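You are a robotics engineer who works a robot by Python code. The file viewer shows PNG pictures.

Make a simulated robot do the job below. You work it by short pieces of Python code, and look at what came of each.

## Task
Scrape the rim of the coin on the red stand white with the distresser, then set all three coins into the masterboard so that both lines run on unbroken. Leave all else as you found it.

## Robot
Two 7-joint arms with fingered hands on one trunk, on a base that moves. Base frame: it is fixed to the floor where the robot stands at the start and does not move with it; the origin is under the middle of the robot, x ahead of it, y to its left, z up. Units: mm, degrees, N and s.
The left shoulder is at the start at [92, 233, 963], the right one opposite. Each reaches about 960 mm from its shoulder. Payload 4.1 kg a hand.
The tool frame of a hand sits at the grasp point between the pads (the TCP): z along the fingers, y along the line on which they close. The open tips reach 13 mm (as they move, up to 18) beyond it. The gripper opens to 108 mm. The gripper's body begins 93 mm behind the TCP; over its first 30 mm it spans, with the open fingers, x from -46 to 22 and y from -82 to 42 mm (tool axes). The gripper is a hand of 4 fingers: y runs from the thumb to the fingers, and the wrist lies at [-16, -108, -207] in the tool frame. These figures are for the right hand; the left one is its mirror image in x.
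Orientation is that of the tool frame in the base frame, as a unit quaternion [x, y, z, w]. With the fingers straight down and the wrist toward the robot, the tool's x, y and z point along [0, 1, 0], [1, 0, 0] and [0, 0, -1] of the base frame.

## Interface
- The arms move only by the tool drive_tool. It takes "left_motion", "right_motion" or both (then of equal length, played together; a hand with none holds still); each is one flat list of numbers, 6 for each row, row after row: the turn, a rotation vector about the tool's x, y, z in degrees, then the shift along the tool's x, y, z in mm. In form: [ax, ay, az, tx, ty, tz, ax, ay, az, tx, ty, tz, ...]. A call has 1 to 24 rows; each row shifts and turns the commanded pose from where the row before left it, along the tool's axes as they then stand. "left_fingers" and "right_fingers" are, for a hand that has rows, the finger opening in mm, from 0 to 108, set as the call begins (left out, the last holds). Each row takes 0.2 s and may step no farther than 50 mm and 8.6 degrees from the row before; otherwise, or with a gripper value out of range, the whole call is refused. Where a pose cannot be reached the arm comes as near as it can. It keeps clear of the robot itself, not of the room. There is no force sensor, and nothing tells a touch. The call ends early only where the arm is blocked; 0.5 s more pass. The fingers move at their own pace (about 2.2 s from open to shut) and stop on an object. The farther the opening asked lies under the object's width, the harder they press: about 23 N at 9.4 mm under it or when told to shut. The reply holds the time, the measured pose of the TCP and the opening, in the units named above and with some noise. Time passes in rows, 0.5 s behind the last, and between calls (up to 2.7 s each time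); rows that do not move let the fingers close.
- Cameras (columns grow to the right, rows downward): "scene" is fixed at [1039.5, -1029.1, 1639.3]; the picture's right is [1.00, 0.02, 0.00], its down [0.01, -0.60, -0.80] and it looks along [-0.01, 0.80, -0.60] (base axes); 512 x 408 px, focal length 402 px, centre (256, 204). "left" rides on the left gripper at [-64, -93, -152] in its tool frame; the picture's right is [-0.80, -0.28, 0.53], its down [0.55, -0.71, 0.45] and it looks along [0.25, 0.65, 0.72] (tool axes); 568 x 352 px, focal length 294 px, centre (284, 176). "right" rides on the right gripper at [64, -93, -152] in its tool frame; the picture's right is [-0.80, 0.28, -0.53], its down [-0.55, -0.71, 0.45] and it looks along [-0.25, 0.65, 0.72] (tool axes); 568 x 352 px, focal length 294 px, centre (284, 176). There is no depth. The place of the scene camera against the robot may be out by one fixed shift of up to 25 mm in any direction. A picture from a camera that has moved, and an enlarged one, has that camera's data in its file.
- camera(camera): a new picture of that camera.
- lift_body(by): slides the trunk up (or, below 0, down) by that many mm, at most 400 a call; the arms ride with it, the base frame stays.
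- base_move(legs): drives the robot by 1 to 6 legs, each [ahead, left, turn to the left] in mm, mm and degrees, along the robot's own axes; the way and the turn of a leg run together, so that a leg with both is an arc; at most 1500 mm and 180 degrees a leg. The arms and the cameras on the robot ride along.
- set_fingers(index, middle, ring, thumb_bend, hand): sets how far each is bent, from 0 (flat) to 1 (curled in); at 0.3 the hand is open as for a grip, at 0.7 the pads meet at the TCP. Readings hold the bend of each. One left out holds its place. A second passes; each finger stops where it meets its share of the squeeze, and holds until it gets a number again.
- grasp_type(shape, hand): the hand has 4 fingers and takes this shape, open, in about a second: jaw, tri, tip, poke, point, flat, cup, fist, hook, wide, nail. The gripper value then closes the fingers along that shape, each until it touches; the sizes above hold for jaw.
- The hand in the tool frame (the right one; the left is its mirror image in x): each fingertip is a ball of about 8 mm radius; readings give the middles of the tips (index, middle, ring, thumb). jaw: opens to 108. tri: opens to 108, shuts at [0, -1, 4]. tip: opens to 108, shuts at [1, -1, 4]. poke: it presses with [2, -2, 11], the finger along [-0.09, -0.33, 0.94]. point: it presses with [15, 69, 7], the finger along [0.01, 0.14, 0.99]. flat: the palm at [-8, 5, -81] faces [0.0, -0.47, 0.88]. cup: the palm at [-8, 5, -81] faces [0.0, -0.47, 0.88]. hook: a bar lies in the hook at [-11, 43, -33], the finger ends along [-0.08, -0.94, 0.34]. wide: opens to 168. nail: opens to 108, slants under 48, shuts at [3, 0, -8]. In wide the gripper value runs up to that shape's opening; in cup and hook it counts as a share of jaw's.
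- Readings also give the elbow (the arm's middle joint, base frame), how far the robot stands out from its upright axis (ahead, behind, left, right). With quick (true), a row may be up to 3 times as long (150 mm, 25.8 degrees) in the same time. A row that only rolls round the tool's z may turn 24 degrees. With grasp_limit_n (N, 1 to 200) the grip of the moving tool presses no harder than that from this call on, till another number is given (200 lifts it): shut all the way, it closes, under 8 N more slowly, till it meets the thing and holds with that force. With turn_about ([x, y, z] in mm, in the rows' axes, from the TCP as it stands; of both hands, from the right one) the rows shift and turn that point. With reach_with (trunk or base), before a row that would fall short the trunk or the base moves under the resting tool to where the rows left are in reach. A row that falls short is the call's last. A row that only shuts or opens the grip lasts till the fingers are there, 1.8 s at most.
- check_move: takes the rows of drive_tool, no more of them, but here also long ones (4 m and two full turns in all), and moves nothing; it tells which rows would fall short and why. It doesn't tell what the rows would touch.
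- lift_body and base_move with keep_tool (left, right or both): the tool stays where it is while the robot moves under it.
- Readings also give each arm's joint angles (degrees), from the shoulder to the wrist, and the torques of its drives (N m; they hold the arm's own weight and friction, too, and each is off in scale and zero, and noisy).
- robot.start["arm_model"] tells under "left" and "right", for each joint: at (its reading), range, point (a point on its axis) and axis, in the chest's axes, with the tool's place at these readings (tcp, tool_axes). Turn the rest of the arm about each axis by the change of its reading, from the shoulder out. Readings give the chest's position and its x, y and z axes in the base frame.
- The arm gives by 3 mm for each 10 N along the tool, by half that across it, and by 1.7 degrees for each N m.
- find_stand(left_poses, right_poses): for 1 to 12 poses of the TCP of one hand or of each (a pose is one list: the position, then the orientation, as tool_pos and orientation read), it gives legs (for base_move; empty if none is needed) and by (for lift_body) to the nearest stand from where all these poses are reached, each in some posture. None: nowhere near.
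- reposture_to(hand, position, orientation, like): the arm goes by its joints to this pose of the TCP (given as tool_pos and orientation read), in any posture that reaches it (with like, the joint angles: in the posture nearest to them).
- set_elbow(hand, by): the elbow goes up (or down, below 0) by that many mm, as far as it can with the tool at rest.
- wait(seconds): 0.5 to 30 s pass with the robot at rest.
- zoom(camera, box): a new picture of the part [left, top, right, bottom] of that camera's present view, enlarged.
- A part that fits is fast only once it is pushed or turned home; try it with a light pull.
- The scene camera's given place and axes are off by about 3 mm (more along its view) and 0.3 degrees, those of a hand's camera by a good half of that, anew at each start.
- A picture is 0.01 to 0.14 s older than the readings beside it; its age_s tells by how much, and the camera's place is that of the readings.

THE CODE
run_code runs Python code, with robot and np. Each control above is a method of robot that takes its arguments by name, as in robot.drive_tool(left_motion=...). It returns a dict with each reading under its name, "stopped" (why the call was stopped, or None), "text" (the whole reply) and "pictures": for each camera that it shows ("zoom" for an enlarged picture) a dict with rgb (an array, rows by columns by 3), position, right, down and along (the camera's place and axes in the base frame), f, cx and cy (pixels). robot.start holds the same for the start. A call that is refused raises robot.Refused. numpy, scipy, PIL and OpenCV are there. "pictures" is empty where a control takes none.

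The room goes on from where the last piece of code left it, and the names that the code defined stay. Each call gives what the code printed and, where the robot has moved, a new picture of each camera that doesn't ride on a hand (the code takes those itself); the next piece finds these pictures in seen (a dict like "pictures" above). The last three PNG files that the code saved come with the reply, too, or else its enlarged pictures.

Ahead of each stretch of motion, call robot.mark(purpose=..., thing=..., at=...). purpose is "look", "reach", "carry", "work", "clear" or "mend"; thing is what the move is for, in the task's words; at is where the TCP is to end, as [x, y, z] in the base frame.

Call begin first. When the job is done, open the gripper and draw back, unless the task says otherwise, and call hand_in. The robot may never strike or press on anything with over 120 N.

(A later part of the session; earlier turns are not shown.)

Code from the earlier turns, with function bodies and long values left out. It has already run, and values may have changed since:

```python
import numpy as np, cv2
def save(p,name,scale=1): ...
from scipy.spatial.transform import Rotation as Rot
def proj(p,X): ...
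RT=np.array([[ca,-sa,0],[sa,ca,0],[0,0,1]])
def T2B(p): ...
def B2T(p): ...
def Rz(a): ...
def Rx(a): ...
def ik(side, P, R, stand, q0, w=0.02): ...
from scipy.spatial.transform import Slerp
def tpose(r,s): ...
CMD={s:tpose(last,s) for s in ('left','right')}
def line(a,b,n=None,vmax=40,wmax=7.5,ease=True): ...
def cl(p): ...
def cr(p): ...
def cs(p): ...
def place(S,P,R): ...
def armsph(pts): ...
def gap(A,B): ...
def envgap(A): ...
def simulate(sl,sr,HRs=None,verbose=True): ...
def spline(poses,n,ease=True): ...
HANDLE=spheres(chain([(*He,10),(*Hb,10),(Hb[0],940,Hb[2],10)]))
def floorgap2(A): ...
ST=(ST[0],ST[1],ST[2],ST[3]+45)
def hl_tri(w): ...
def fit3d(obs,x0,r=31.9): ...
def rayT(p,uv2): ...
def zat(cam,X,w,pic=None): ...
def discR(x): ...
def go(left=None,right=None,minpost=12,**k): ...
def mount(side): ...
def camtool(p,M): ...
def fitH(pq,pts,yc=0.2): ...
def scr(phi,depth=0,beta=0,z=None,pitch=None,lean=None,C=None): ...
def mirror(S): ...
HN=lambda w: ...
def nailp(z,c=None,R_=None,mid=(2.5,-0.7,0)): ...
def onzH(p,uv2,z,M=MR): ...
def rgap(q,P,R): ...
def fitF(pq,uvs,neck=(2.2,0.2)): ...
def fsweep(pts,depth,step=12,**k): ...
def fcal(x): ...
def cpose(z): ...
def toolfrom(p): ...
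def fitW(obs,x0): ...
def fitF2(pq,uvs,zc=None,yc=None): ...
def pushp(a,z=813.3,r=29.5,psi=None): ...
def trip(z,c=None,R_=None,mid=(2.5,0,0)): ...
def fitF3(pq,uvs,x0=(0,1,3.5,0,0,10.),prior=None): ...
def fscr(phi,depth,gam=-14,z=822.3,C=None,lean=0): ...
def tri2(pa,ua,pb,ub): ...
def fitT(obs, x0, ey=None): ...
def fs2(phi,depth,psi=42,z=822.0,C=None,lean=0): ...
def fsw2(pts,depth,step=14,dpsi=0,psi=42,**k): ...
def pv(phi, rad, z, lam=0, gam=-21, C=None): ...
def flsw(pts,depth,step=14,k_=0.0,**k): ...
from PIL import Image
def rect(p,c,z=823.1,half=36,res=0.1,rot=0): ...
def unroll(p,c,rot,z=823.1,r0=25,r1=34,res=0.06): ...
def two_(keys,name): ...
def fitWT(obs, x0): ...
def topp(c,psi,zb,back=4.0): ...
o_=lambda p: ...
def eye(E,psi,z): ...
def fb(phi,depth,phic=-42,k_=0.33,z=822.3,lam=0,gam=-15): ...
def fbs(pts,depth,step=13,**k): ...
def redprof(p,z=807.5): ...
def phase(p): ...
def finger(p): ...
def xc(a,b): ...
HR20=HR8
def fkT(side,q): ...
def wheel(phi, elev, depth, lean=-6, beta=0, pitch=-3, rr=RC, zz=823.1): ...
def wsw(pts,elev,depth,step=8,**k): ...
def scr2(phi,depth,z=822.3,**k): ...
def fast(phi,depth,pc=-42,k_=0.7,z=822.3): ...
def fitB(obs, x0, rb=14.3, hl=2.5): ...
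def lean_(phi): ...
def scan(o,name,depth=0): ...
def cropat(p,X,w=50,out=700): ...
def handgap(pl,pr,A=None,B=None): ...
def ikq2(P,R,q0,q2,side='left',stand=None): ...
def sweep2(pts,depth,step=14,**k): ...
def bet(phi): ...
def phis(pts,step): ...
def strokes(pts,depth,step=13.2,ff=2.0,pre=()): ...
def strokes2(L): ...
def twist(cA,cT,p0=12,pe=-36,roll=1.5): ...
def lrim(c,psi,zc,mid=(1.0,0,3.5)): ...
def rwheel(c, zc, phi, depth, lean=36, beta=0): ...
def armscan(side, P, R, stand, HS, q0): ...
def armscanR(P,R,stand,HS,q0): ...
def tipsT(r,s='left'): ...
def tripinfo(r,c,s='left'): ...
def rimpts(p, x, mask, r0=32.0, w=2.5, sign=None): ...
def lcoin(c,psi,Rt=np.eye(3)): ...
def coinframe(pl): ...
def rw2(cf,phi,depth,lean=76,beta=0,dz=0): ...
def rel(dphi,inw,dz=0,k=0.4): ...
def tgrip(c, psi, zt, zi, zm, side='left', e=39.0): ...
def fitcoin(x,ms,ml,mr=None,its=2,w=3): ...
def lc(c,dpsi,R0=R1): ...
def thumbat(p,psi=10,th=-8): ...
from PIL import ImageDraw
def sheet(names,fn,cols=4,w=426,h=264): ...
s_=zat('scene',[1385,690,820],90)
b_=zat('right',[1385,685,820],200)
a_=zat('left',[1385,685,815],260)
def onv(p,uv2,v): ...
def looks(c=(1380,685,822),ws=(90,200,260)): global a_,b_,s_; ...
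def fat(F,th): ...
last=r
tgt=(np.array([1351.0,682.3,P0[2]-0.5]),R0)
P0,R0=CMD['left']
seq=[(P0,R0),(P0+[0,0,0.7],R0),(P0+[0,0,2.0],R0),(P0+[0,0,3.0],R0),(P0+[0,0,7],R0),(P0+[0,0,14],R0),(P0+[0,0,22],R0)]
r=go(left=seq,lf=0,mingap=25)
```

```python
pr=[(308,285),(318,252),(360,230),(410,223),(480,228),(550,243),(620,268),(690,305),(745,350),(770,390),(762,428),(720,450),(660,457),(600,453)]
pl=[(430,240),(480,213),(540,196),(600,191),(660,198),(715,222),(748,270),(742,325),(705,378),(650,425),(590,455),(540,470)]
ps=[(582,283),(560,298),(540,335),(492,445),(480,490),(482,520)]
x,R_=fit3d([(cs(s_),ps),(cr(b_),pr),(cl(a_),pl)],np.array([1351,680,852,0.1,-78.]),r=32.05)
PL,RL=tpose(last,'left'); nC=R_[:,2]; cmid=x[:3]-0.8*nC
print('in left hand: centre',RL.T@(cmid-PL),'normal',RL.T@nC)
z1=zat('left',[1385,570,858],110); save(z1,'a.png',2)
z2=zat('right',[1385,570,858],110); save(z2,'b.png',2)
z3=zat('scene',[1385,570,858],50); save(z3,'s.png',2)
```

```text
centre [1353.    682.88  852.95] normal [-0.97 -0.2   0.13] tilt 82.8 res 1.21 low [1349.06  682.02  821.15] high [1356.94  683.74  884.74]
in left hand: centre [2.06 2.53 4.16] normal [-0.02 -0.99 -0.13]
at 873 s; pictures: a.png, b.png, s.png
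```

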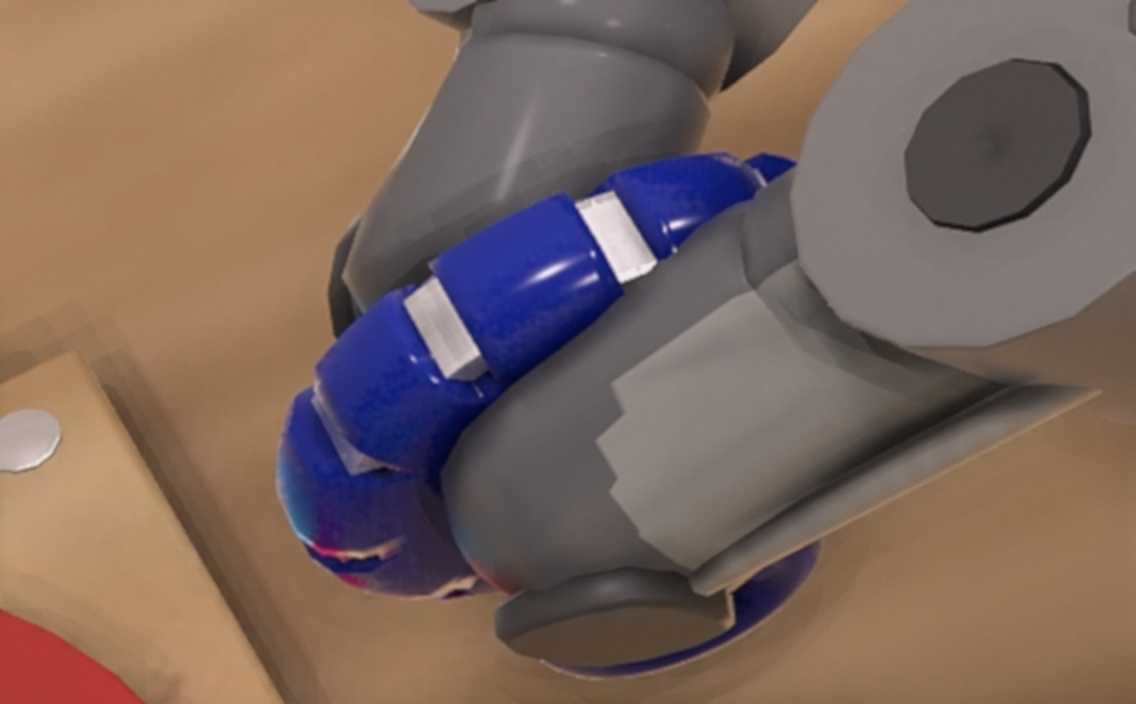

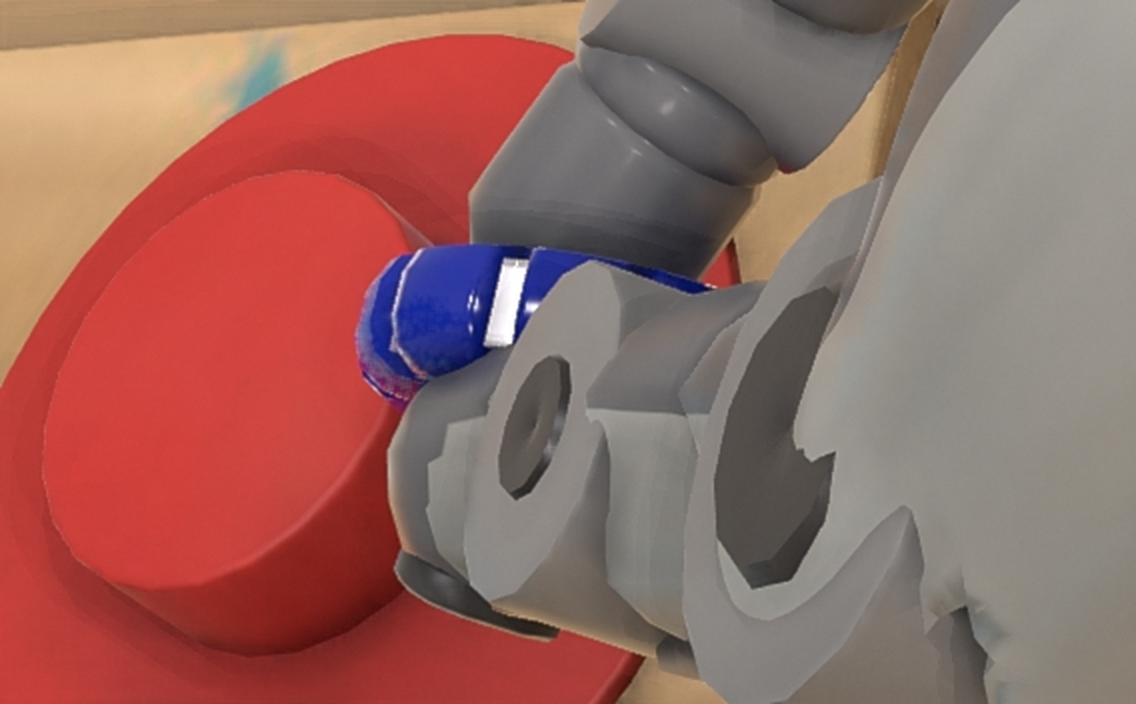

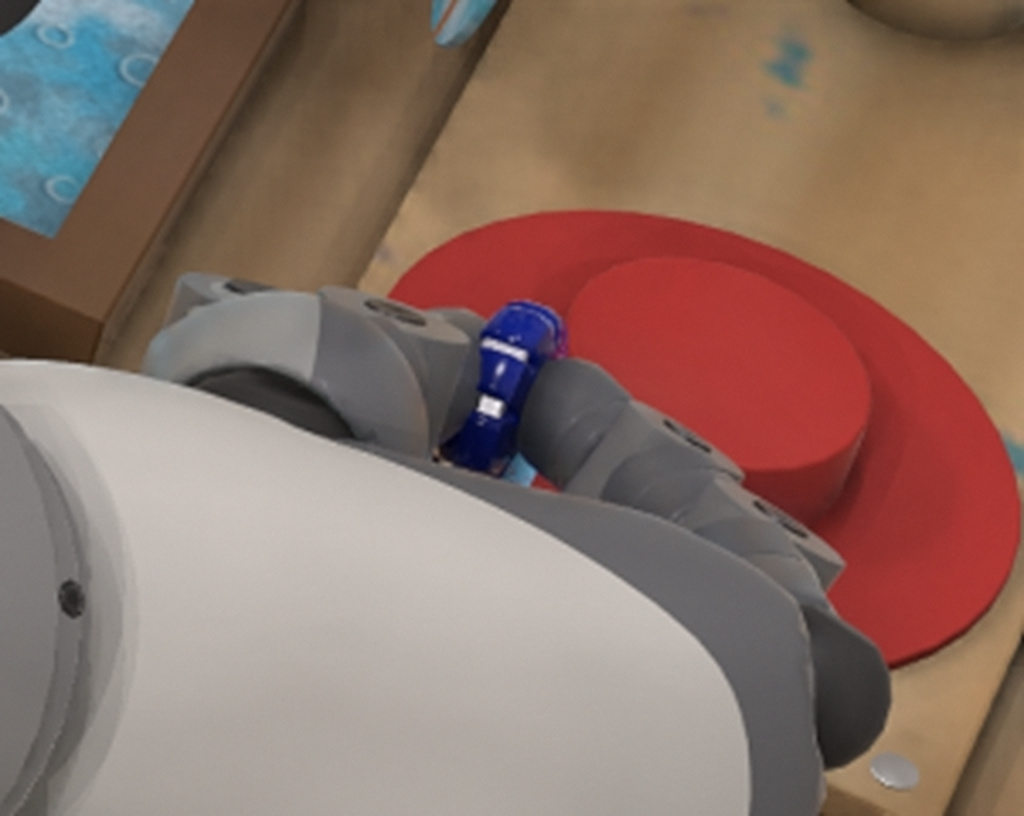

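```python
def triN(obs):
    A=np.zeros((3,3));b=np.zeros(3)
    for p,uv in obs:
        d=rayT(p,uv); o=B2T(p['position']); M=np.eye(3)-np.outer(d,d); A+=M; b+=M@o
    X=np.linalg.solve(A,b)
    return X,[np.linalg.norm(np.cross(X-B2T(p['position']),rayT(p,uv))).round(1) for p,uv in obs]
PR,RR=tpose(last,'right')
for n,ob in [('N1',[(cl(z1),(615,237)),(cr(z2),(508,302)),(cs(z3),(505,350))]),('N1b',[(cl(z1),(615,237)),(cr(z2),(508,302)),(cs(z3),(490,405))]),('N2',[(cl(z1),(443,330)),(cr(z2),(400,310)),(cs(z3),(505,350))]),('N2b',[(cl(z1),(443,330)),(cr(z2),(400,310)),(cs(z3),(535,305))]),('N2c',[(cl(z1),(443,330)),(cr(z2),(508,302)),(cs(z3),(505,350))])]:
    X,e=triN(ob); print(n,X.round(1),e,'hand',(RR.T@(X-PR)).round(1))
Dh=np.array([-4.7,-5.1,6.7]); ah=(Rx(-10)@Rz(-15))@np.array([0,1,0.]); print(ah, RR@ah, PR+RR@Dh)
def discpts(D,a,r,t=0):
    e1=np.cross(a,[0,0,1.]); e1/=np.linalg.norm(e1); e2=np.cross(a,e1); th=np.linspace(0,2*np.pi,60); return D+t*a+r*(np.outer(np.cos(th),e1)+np.outer(np.sin(th),e2))
def overlay(p,curves,name,sc=2):
    im=Image.fromarray(p['rgb']).resize((p['rgb'].shape[1]*sc,p['rgb'].shape[0]*sc),Image.LANCZOS); d=ImageDraw.Draw(im)
    for X,col in curves:
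        uv=np.atleast_2d(proj(p,np.atleast_2d(X)@RT.T))*sc
        if len(uv)>1: d.line([tuple(q) for q in uv],fill=col,width=1)
        else: d.ellipse([uv[0,0]-3,uv[0,1]-3,uv[0,0]+3,uv[0,1]+3],outline=col)
    im.save(name)
D=PR+RR@Dh; a=RR@ah
cv=[(discpts(D,a,15.2),'lime'),(discpts(D,a,13.5,3.5),'yellow'),(discpts(D,a,13.5,-3.5),'cyan')]
overlay(cl(z1),cv,'a.png'); overlay(cr(z2),cv,'b.png'); overlay(cs(z3),cv,'s.png')
```

```text
N1 [1382.3  567.5  869.3] [np.float64(0.3), np.float64(0.7), np.float64(0.6)] hand [ 8.9 -9.4 -4. ]
N1b [1383.7  566.7  865.4] [np.float64(1.2), np.float64(3.0), np.float64(3.9)] hand [ 5.2 -7.5 -3. ]
N2 [1382.8  575.2  866.1] [np.float64(1.2), np.float64(2.2), np.float64(3.3)] hand [ 9.7 -8.5  4.4]
N2b [1382.5  576.3  869. ] [np.float64(0.6), np.float64(0.8), np.float64(0.8)] hand [12.7 -9.1  4. ]
N2c [1384.2  573.5  864. ] [np.float64(2.3), np.float64(2.4), np.float64(2.9)] hand [ 7.2 -6.9  3.7]
[ 0.26  0.95 -0.17] [ 0.98 -0.02  0.19] [1384.53  570.56  851.96]
at 873 s; pictures: a.png, b.png, s.png
```

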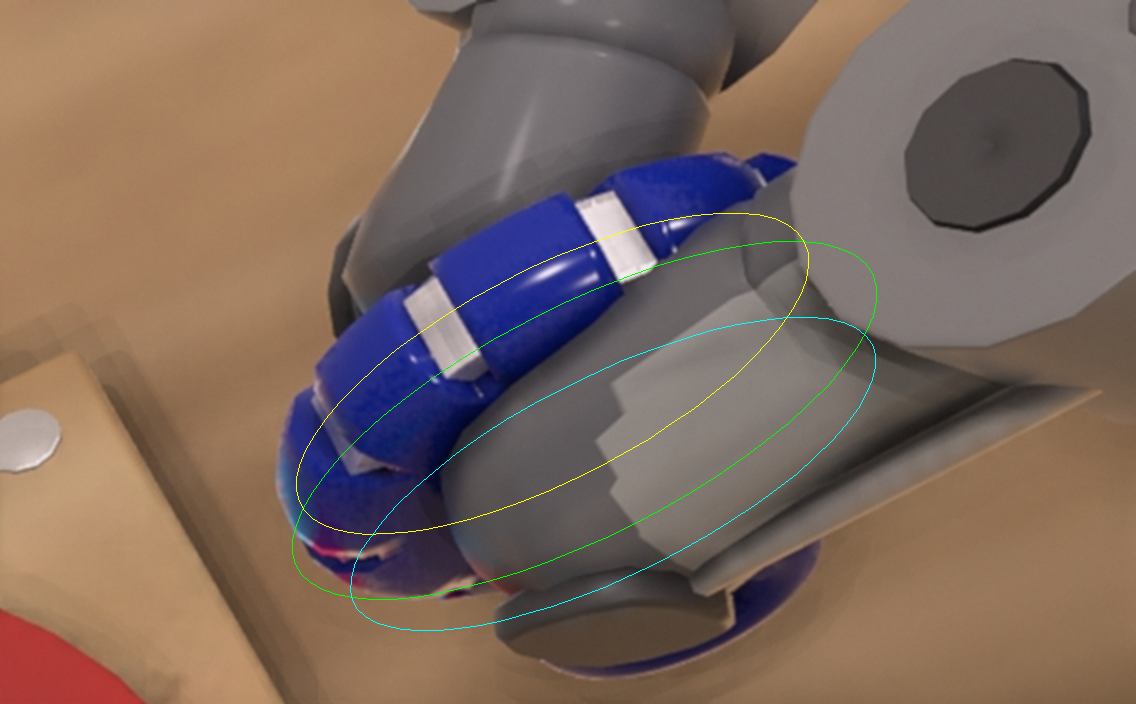

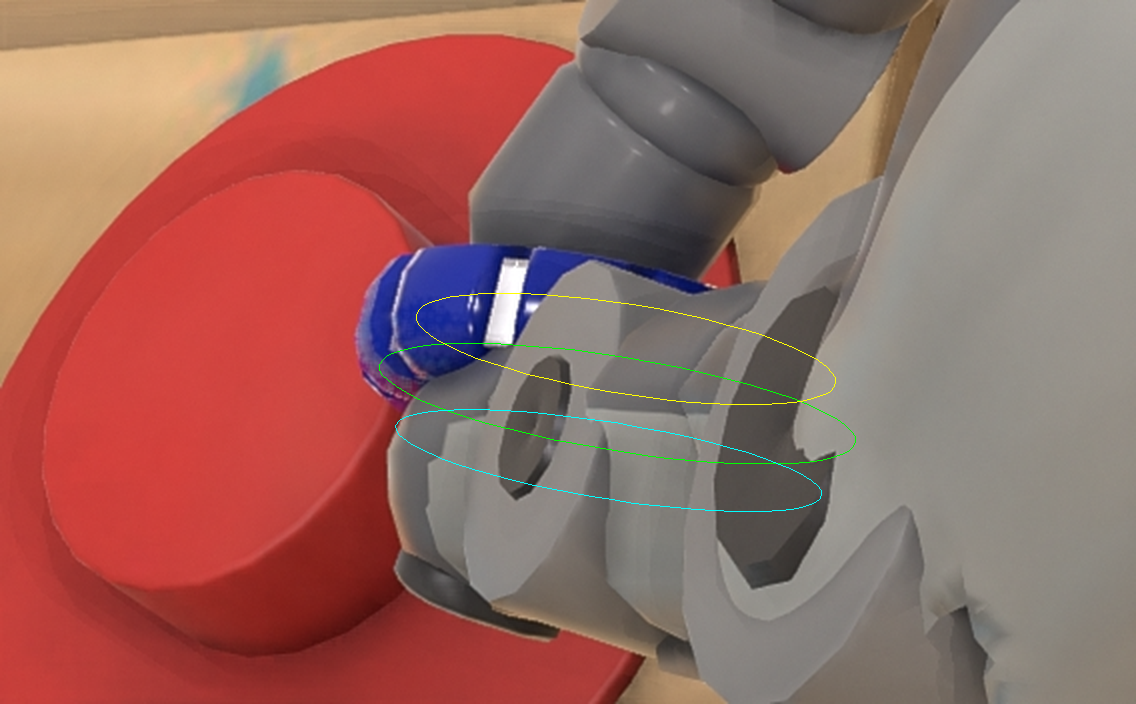

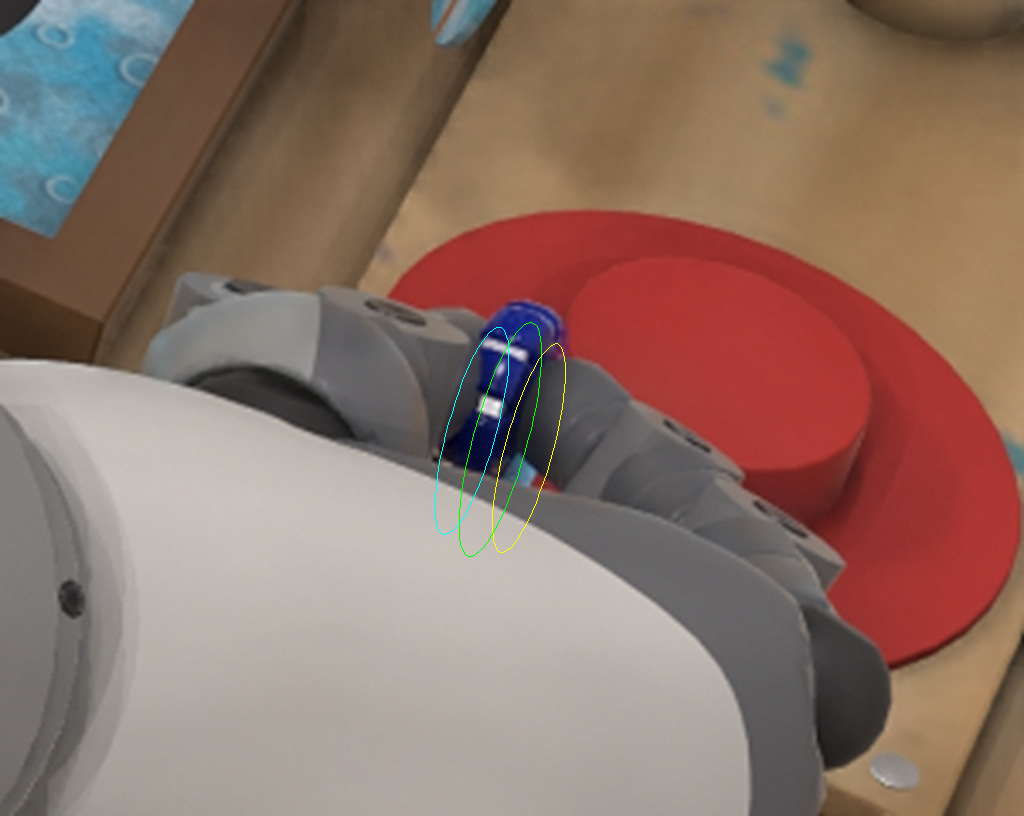

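```python
SL=hl_tri(0)
CH=np.array([2.0,1.5,4.2]); NH=np.array([-0.02,-0.99,-0.13]); NH/=np.linalg.norm(NH)
D=np.array([1385,571.5,856.3]); a=np.array([0.98,-0.02,0.19]); a/=np.linalg.norm(a)
e1=np.array([0,1.,0]); e1-=a*(e1@a); e1/=np.linalg.norm(e1); e2=np.cross(a,e1)
def dd(el): return e1*np.cos(np.radians(el))+e2*np.sin(np.radians(el))
# coin frame in hand: ny = normal, cz = direction of tool z in the coin's plane
cz=np.array([0,0,1.]); cz-=NH*(cz@NH); cz/=np.linalg.norm(cz); cx=np.cross(cz,NH)   # cx ~ tool +x
print('cx',cx.round(2))
def rimdir(b): return cz*np.cos(np.radians(b))+cx*np.sin(np.radians(b))
def cpose(d,twist,b,dist,D=None,ax=None):
    # left pose: the coin's rim point b (deg from tool z toward +x) faces the distresser along -d; twist 0 = parallel discs
    D=globals()['D'] if D is None else D; ax=a if ax is None else ax
    n=Rot.from_rotvec(d*np.radians(twist)).apply(-ax); rh=rimdir(b)
    A=np.c_[rh,NH,np.cross(rh,NH)]; B=np.c_[-d,n,np.cross(-d,n)]; R=B@A.T
    return D+d*dist-R@CH,R
qL0=np.array(last['left_joint angles']); qR0=np.array(last['right_joint angles'])
_,_,pR0=ik('right',*CMD['right'],ST,qR0); BR=np.vstack([place(HR20,*CMD['right']),armsph(pR0)])
def chk(pose,q=None):
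    q=qL0 if q is None else q
    for st in line(CMD['left'],pose,n=4): q,e,p=ik('left',*st,ST,q)
    A=np.vstack([place(SL,*pose),armsph(p)])
    return np.round([e,gap(A,BR),envgap(A)[0],gap(armsph(p),HANDLE),floorgap2(A),*p[3],*q])
print('flat');
for el in (20,45,70):
    for b in (-70,-45,-20,0):
        print(el,b,chk(cpose(dd(el),0,b,47.3)))
print('slot')
for el in (35,70):
    for tw in (-90,90):
        for b in (-60,-30,0,30,60):
            print(el,tw,b,chk(cpose(dd(el),tw,b,45.9)))
```

```text
cx [ 1.   -0.02 -0.  ]
flat
20 -70 [  0.  24.  86.  65.  35. 922. 773. 933.  29.  27. -50. 113.   7. -62.  40.]
20 -45 [  0.  27.  76.  62.  35. 894. 783. 931.  25.  29. -39. 111.  35. -48.  34.]
20 -20 [  0.  32.  77.  72.  33. 889. 775. 924.  23.  27. -28. 102.  73. -43.  15.]
20 0 [  0.  33.  48. 111.  21. 909. 727. 901.  22.  18. -13.  88.  95. -55.  -1.]
45 -70 [  0.  22.  97.  66.  52. 974. 762. 951.  37.  23. -64. 112. -13. -81.  42.]
45 -45 [  0.  25.  86.  64.  52. 929. 773. 936.  30.  26. -50. 116.   7. -65.  41.]
45 -20 [  0.  30.  79.  64.  52. 898. 780. 930.  25.  28. -39. 114.  34. -51.  36.]
45 0 [  0.  31.  78.  68.  51. 888. 781. 927.  24.  29. -31. 107.  62. -43.  24.]
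70 -70 [   0.  -19.  129.   87.   58. 1032.  730.  971.   45.   17.  -79.  103.  -25.  -97.   39.]
70 -45 [  0.  22. 104.  72.  62. 985. 755. 953.  38.  22. -65. 113. -13. -84.  42.]
70 -20 [  0.  25.  92.  69.  63. 938. 767. 936.  31.  25. -51. 117.   6. -68.  42.]
70 0 [  0.  28.  87.  71.  62. 909. 772. 928.  26.  27. -41. 116.  26. -56.  39.]
slot
35 -90 -60 [  0.  21.  74.  78. -77. 920. 763. 925.  28.  25. -53.  63.  -0.  68.   1.]
35 -90 -30 [   0.   26.   22.   -4.  -39. 1008.  811. 1021.   49.   31.  -85.   52.   14.   82.   18.]
35 -90 0 [  12.   32.   12.  103.   -4. 1111.  724. 1059.   58.   10.   -6.   21.  112. -115. -112.]
35 -90 30 [  71.   29.   44.  116.    2. 1126.  725. 1088.   64.   14.  -43.   24.  138. -115.  -98.]
35 -90 60 [ 137.   25.   -0.  132.   -9. 1137.  724. 1111.   69.   15.  -68.   30.  156. -115.  -86.]
35 90 -60 [   0.   24.   51.  201.   39. 1165.  655. 1118.   72.    4.  -57.   44.   66. -115.   64.]
35 90 -30 [   0.   28.  118.   93.   42. 1092.  724. 1032.   54.   13.  -37.   77.   55. -115.   92.]
35 90 0 [   0.   30.  165.  161.   41. 1026.  663.  935.   36.    4.  -19.   97.   30. -113.  101.]
35 90 30 [  0.  29. 191. 197.  39. 956. 593. 880.  20.  -4. -17. 110.  11. -97. 112.]
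35 90 60 [  0.  25. 224. 235.  29. 900. 463. 872.   4. -19. -17. 112. -12. -70. 120.]
70 -90 -60 [  0.  16.  15. -13.   8. 892. 844. 986.  32.  41. -62.  90. -11.  32.  -8.]
70 -90 -30 [   0.   21.   35.   -6.   59.  936.  824.  984.   35.   34.  -34.   98.  107.  -58. -100.]
70 -90 0 [   0.   26.   70.   20.   60. 1028.  789. 1015.   47.   24.  -30.   79.  107.  -86.  -81.]
70 -90 30 [   0.   25.   86.  147.   60. 1141.  700. 1095.   65.    9.  -26.   35.  101. -113.  -80.]
70 -90 60 [  64.   21.   22.  191.   59. 1165.  676. 1136.   74.    8.  -57.   23.  130. -115.  -70.]
70 90 -60 [   0.   21.   52.  270.   55. 1191.  597. 1177.   86.   -2.  -95.   45.   87. -115.   91.]
70 90 -30 [   0.   25.  119.  146.   59. 1145.  728. 1139.   74.   16.  -74.   84.   66. -115.  126.]
70 90 0 [   0.   25.  192.  270.   57. 1040.  523.  931.   32.  -17.  -24.   91.  -28. -115.   87.]
70 90 30 [  0.  24. 224. 248.  38. 957. 561. 879.  20.  -7. -38. 106. -29. -98. 114.]
70 90 60 [  0.  22. 229. 307.  30. 869. 464. 864.  -1. -15. -34. 102. -55. -59. 134.]
at 873 s; pictures: none, as the robot has not moved
```

```python
tgt=cpose(dd(40),0,-45,53.5)
mid=(0.5*(CMD['left'][0]+tgt[0])+[0,8,10],Slerp([0,1],Rot.from_matrix([CMD['left'][1],tgt[1]]))(0.5).as_matrix())
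seq=spline([CMD['left'],mid,tgt],8)
o=simulate(seq,[CMD['right']],HR20)
robot.mark(purpose='carry',thing='coin of the red stand, to the distresser',at=list(T2B(tgt[0])))
r=go(left=seq,mingap=25)
print(r['left_fingertips'],r['right_fingertips'])
tqL0=np.array(r['left_joint torques']); tqR0=np.array(r['right_joint torques']); print(tqL0,tqR0)
looks(D+dd(40)*22,(50,130,130))
```

```text
hands, Lwall, Lposter, Rwall, Rposter, eL, eR, Lelbow v,z, Relbow z, q6L, q6R
[[ 87  61 234 178  20   0   0 798 960 942 -80 -45]
 [ 81  61 228 178  20   0   0 798 959 942 -78 -45]
 [ 74  62 220 178  20   0   0 797 957 942 -75 -45]
 [ 65  64 210 178  20   0   0 795 953 942 -72 -45]
 [ 55  68 198 178  20   0   0 791 948 942 -69 -45]
 [ 46  73 186 178  20   0   0 786 943 942 -66 -45]
 [ 37  78 175 178  20   0   0 781 939 942 -64 -45]
 [ 32  82 166 178  20   0   0 777 935 942 -62 -45]]
left elbow at end [919 777 935] least gap to wall/handle 61 30 ik err 0
{'time': 875.5, 'stopped': None}
left T [1377.31  610.73  893.7 ] psi -1.5 z [ 31.2  -8.9 -94.6] w 0.6 q [ 28.  28. -47. 116.  12. -62.  40.] elbow [919. 780. 935.]
right T [1390.61  566.84  858.6 ] psi 0.3 z [ -5.9  88.3 -46.6] w 2.7 q [ 24.  36. -61. 109. -18. -46. 144.] elbow [1252.   37.  944.]
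left err [ 0.9  -0.17 -0.16] [-0.04  0.17  0.19]
[[-7.3, 6.8, 4.1], [13.3, 3.4, 1.8], [26.8, -4.8, -71.2], [-2.4, -5.4, 2.7]] [[3.3, 0.2, 1.2], [-9.7, -1.5, -63.4], [-26.5, -3.5, -70.5], [0.3, -15.4, 4.3]]
[ 8.84  4.09  8.74  6.53 -0.94  1.01  0.02] [13.47  5.5   9.64  5.66 -1.44  0.36 -0.07]
at 875 s; pictures: scene, s.png, b.png, a.png
```

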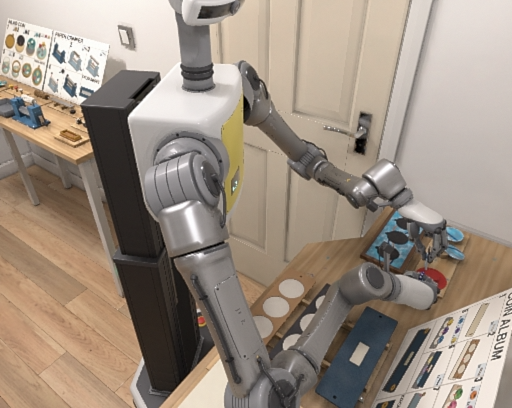

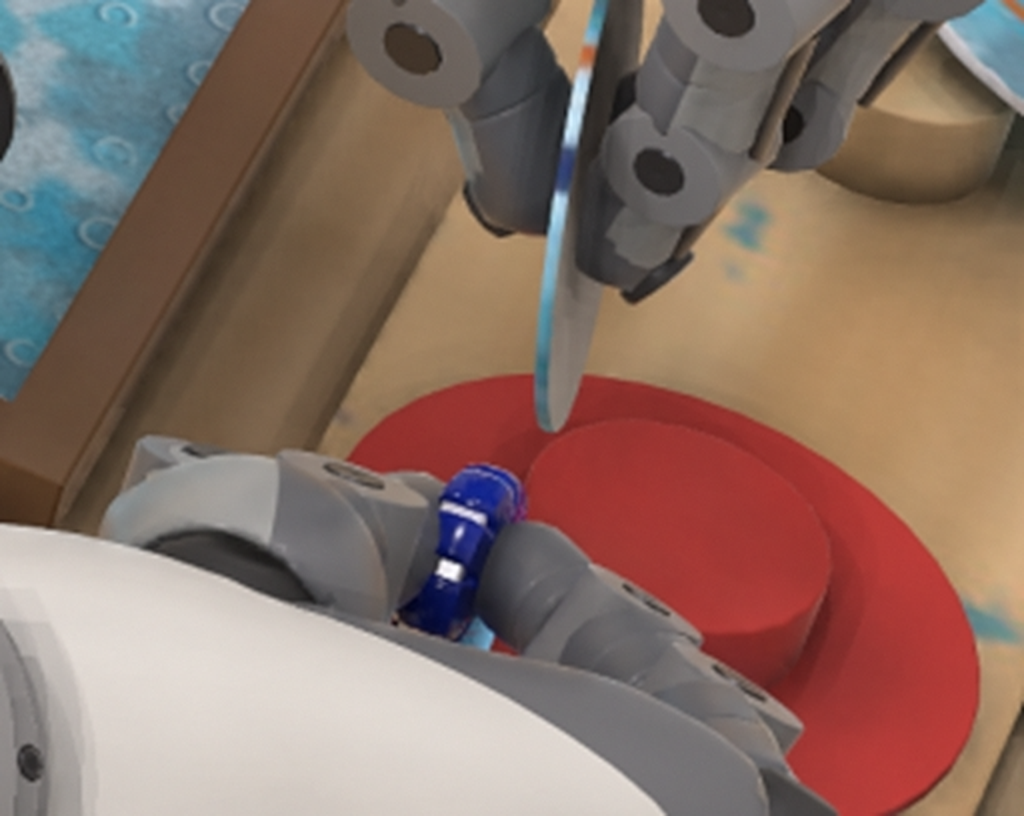

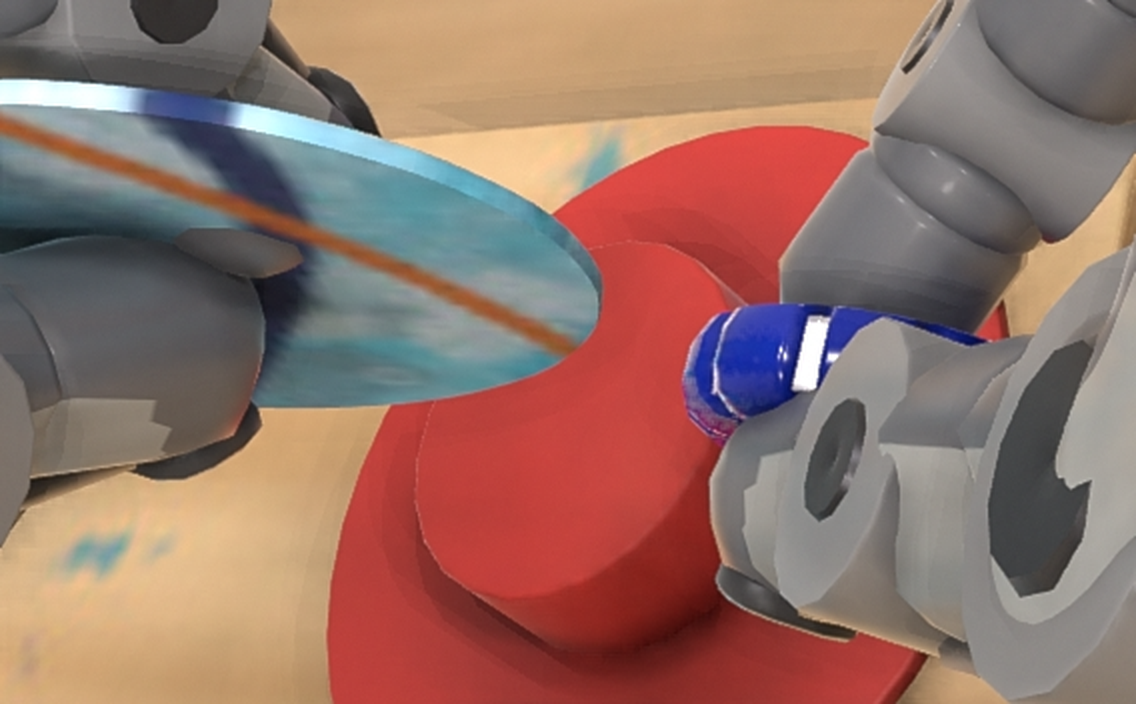

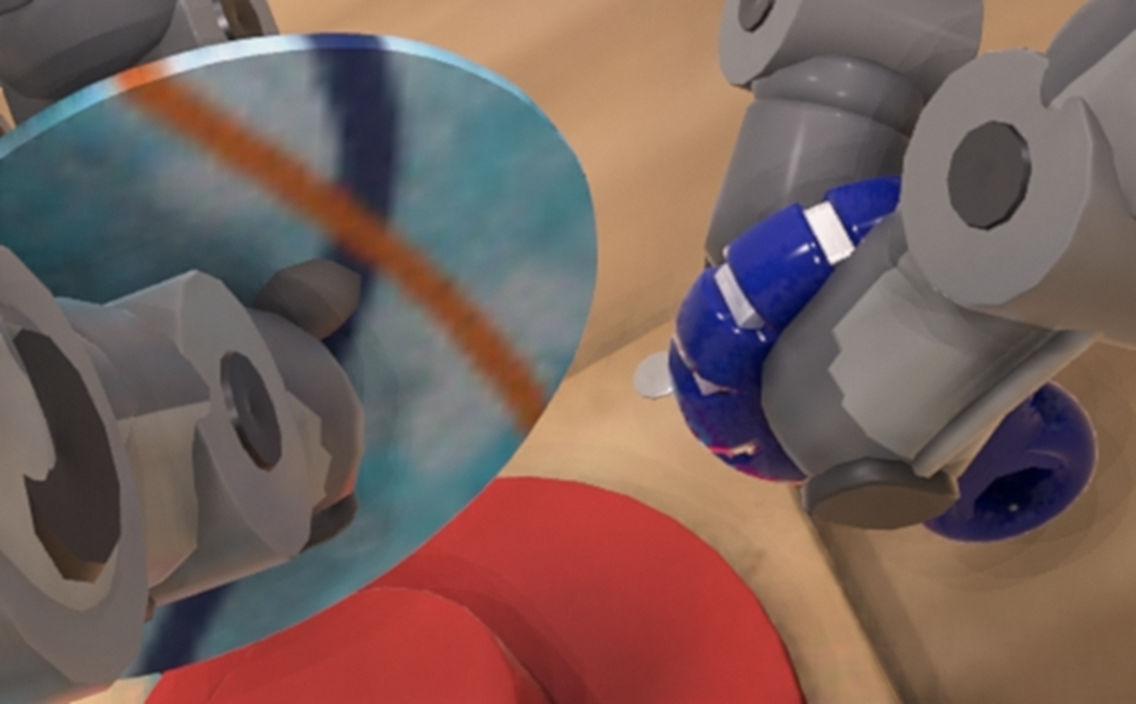

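```python
pr=[(30,104),(130,112),(230,125),(330,152),(430,188),(520,232),(580,275),(598,310),(575,355),(500,385),(400,403),(300,408)]
pl=[(20,160),(120,92),(220,62),(320,48),(420,54),(510,92),(570,150),(597,250),(582,340),(535,425),(470,510),(380,585),(270,640),(190,668)]
ps=[(592,5),(577,70),(560,170),(545,260),(535,350),(537,410)]
x,R_=fit3d([(cs(s_),ps),(cr(b_),pr),(cl(a_),pl)],np.array([1384,612,890,0.1,-100.]),r=32.05)
PL,RL=tpose(last,'left'); nC=R_[:,2]; cmid=x[:3]-0.8*nC
print('in left hand: centre',RL.T@(cmid-PL),'normal',RL.T@nC)
Pc,Rc_=CMD['left']; print('rel to command',Rc_.T@(cmid-Pc),Rc_.T@nC)
cv=[(discpts(D,a,15.2),'lime'),(discpts(x[:3],nC,32.05),'yellow')]
overlay(cl(a_),cv,'a.png'); overlay(cr(b_),cv,'b.png'); overlay(cs(s_),cv,'s.png')
```

```text
centre [1378.59  611.15  889.28] normal [-0.97 -0.12 -0.2 ] tilt 101.4 res 1.59 low [1384.87  611.9   857.86] high [1372.31  610.39  920.7 ]
in left hand: centre [0.94 0.6  4.63] normal [-0.16 -0.98 -0.11]
rel to command [0.84 1.39 5.08] [-0.16 -0.98 -0.11]
at 875 s; pictures: a.png, b.png, s.png
```

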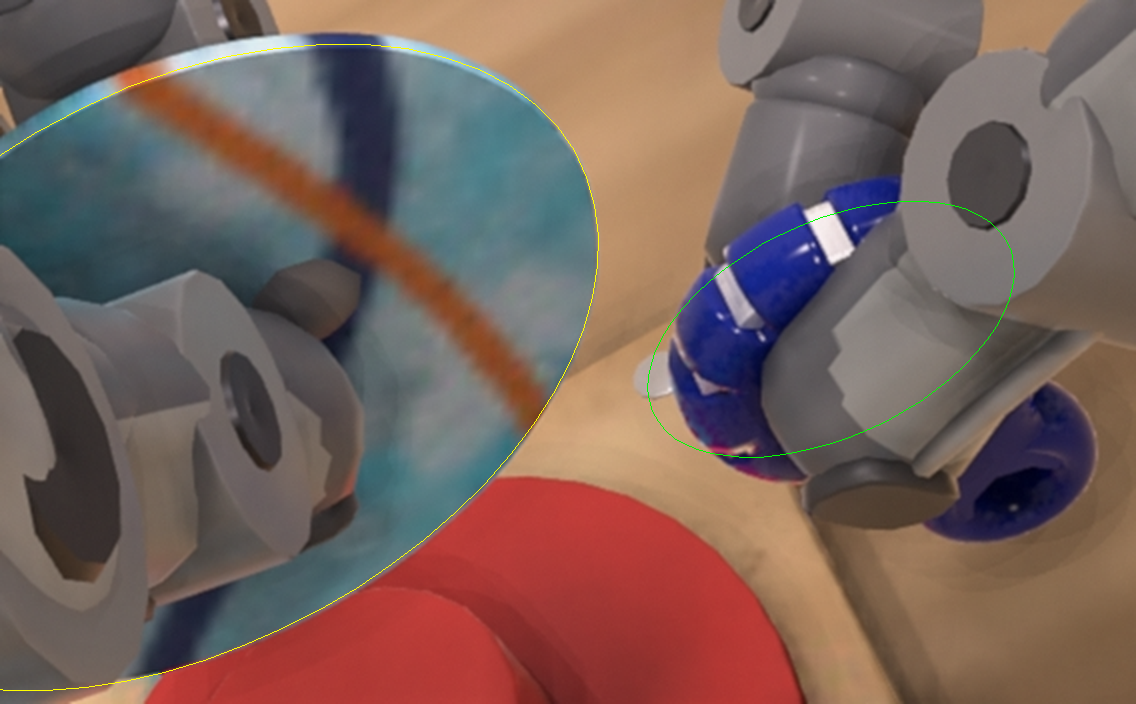

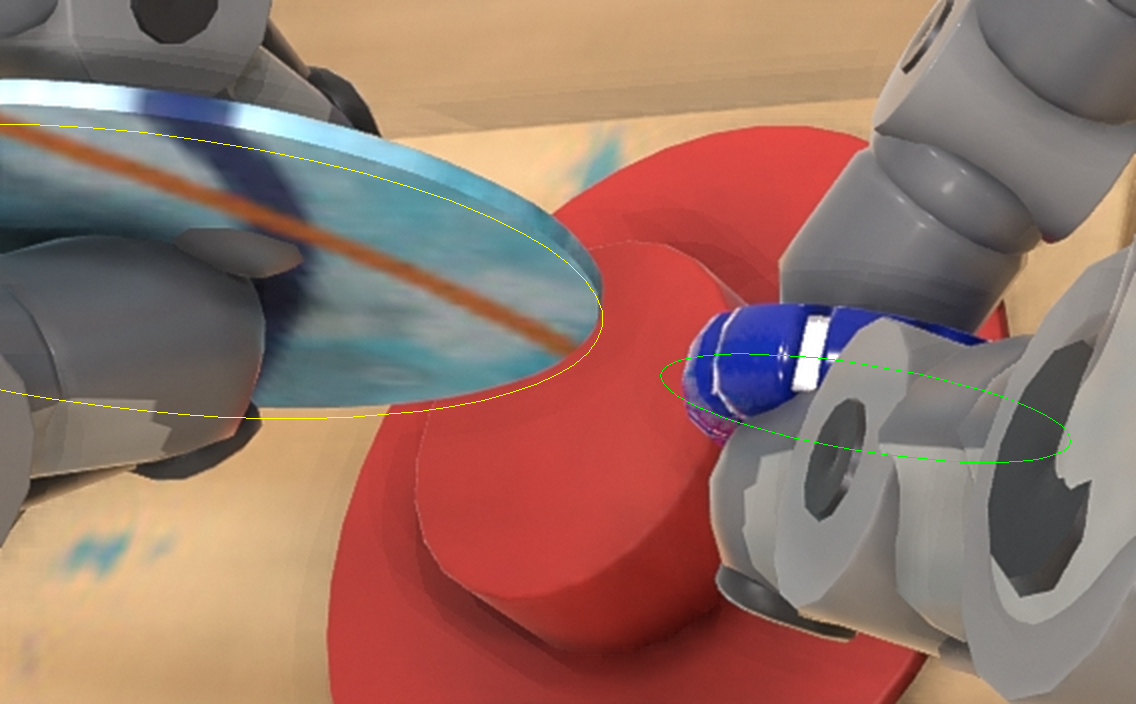

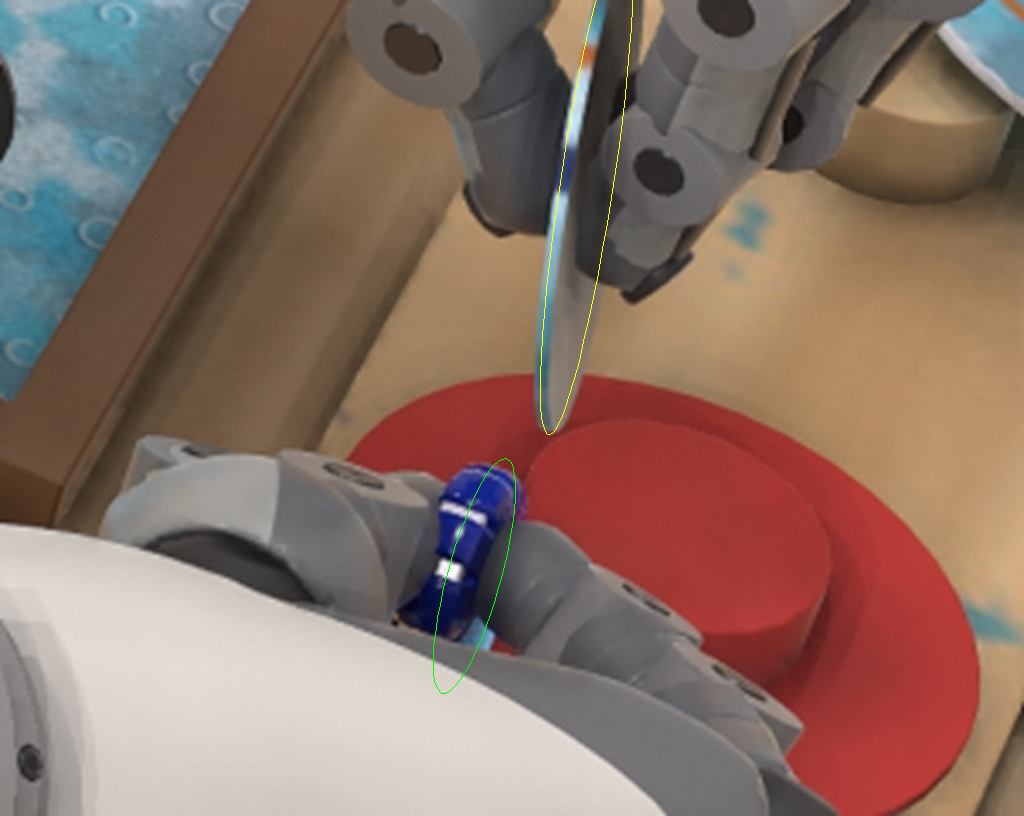

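```python
def setcoin(ch,nh):
    global CH,NH,cz,cx
    CH=np.array(ch,float); NH=np.array(nh,float); NH/=np.linalg.norm(NH)
    cz=np.array([0,0,1.]); cz-=NH*(cz@NH); cz/=np.linalg.norm(cz); cx=np.cross(cz,NH)
setcoin([0.84,1.39,5.08],[-0.16,-0.98,-0.11]); D=np.array([1385,570.2,856.])
Rf=cpose(dd(40),0,-45,47)[1]
def orb(el,dist): return D+dd(el)*dist-Rf@CH,Rf
seq=line(CMD['left'],orb(40,49),n=2)+[orb(40,46),orb(40,44.5)]+[orb(e,44.3) for e in (50,60,48,33,20,33,48,60,48,33,20,30,40)]
robot.mark(purpose='work',thing='scrape the rim of the coin with the distresser',at=list(T2B(seq[-1][0])))
r=go(left=seq,mingap=25)
print(r['left_fingertips'],r['right_fingertips'])
print(np.array(r['left_joint torques'])-tqL0,np.array(r['right_joint torques'])-tqR0)
looks(D+dd(40)*22,(50,130,130))
```

```text
left elbow at end [924 797 953] least gap to wall/handle 59 31 ik err 0
{'time': 879.4, 'stopped': None}
left T [1377.37  604.82  888.8 ] psi -10.2 z [ 29.7  -9.  -95.1] w 0.1 q [ 31.  30. -49. 116.  18. -58.  34.] elbow [920. 792. 954.]
right T [1390.36  564.73  859.  ] psi 0.3 z [ -6.   88.3 -46.6] w 2.7 q [ 24.  36. -61. 109. -18. -46. 144.] elbow [1249.   40.  946.]
left err [0.08 0.83 0.28] [-0.08 -0.14  0.11]
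[[-9.9, 6.0, 4.0], [7.6, 4.9, 3.0], [26.8, -4.8, -71.2], [-2.3, -6.0, 2.5]] [[3.3, 0.2, 1.2], [-9.7, -1.5, -63.4], [-26.5, -3.5, -70.5], [0.3, -15.4, 4.3]]
[-0.16 -3.32 -2.11  1.21  0.93  0.39  0.24] [ 1.43 -1.75  0.42  1.26 -0.42  0.64  0.12]
at 879 s; pictures: scene, s.png, b.png, a.png
```

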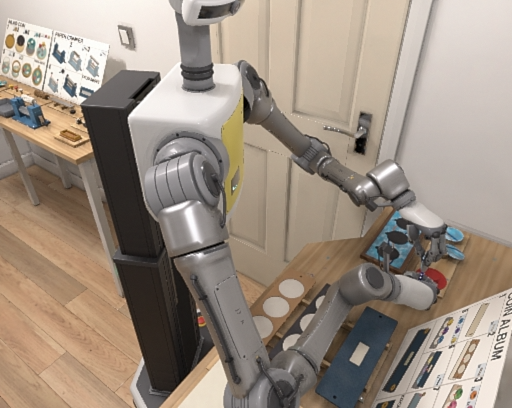

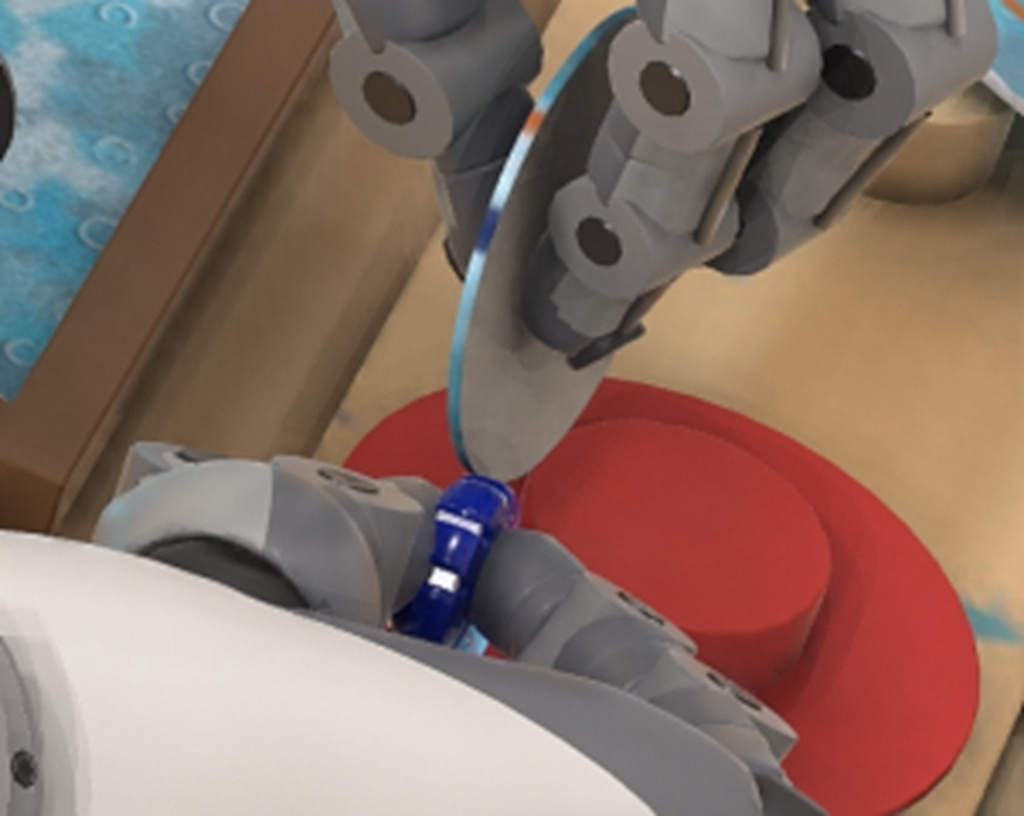

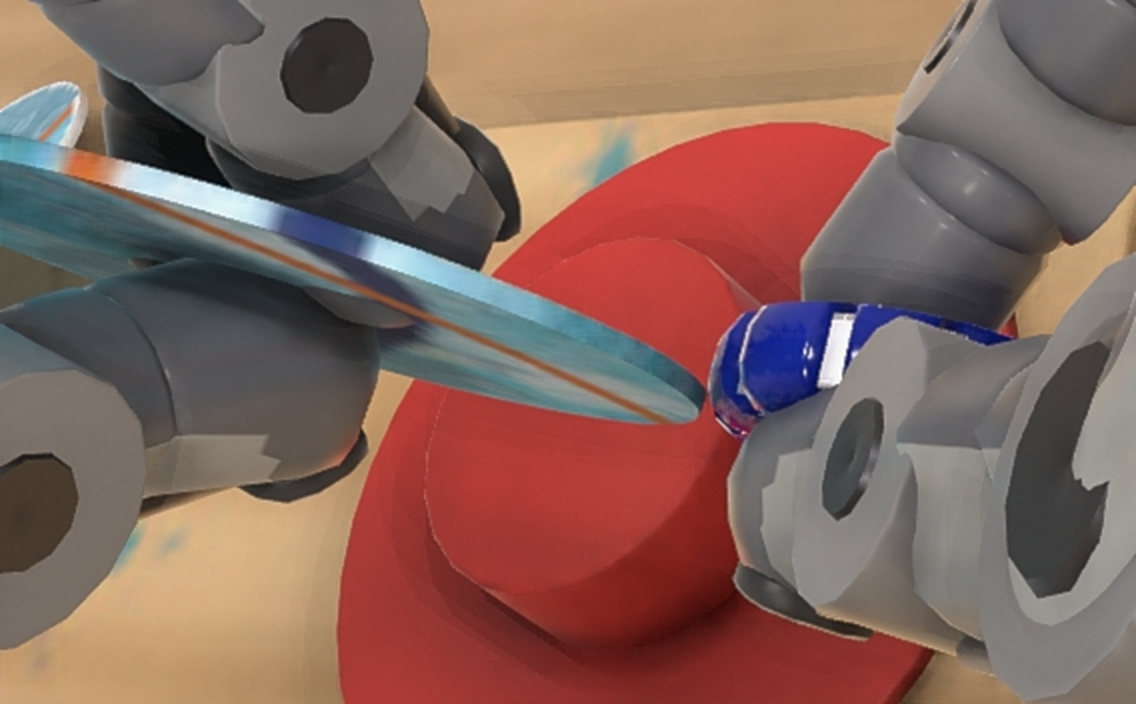

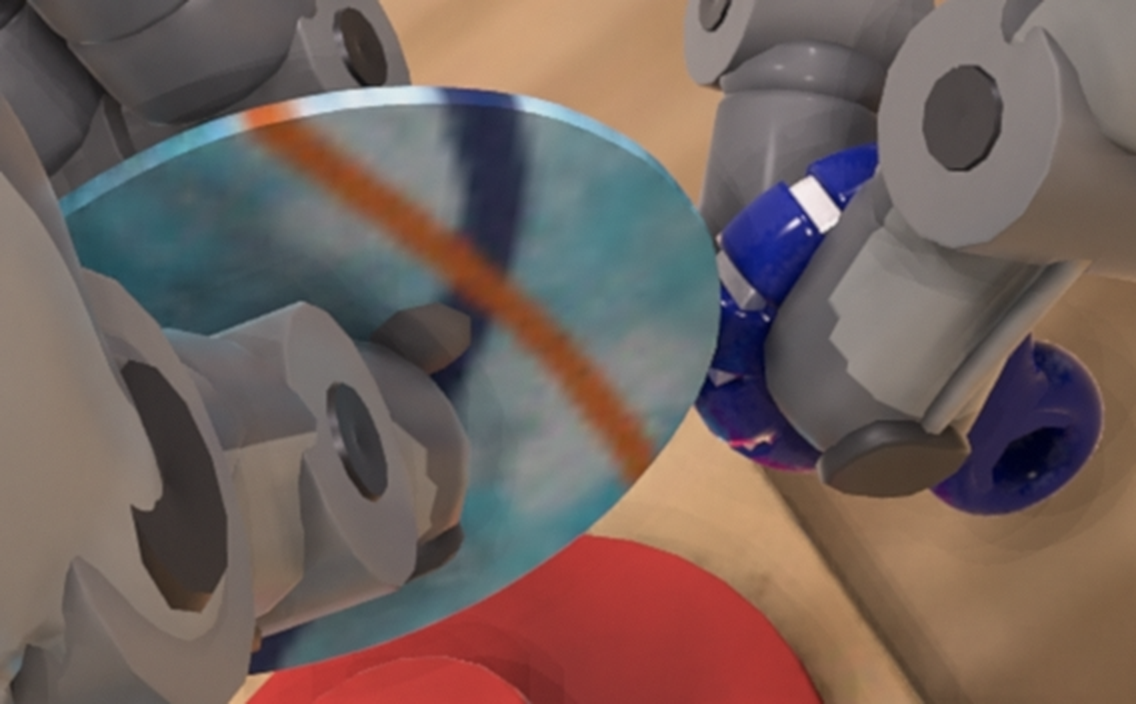

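```python
seq=[orb(40,42.5),orb(40,41)]+[orb(e,40.5) for e in (50,58,42,26,42,58,42,26,42,58,42,26,40)]
r=go(left=seq,mingap=25)
print(r['left_fingertips'],r['right_fingertips'])
print(np.array(r['left_joint torques'])-tqL0,np.array(r['right_joint torques'])-tqR0)
looks(D+dd(40)*22,(50,130,130))
```

```text
left elbow at end [925 793 949] least gap to wall/handle 65 38 ik err 0
{'time': 882.9, 'stopped': None}
left T [1377.74  601.8   886.4 ] psi -10.1 z [ 29.9  -9.1 -95. ] w 0.1 q [ 31.  30. -49. 115.  18. -57.  34.] elbow [924. 791. 951.]
right T [1391.05  564.96  857.9 ] psi 0.2 z [ -5.9  88.3 -46.6] w 3.1 q [ 24.  36. -61. 109. -18. -46. 144.] elbow [1250.   37.  942.]
left err [0.05 0.72 0.29] [-0.15 -0.25  0.15]
[[-4.8, 7.0, 4.4], [11.6, 4.5, 2.4], [26.8, -4.8, -71.2], [-2.6, -5.8, 2.0]] [[3.3, 0.2, 1.2], [-9.7, -1.5, -63.4], [-26.5, -3.5, -70.5], [0.3, -15.4, 4.3]]
[-0.82 -3.34 -2.81  0.61  1.14  0.2   0.2 ] [ 2.14 -2.37  0.83  2.58 -0.65  1.06  0.27]
at 883 s; pictures: scene, s.png, b.png, a.png
```

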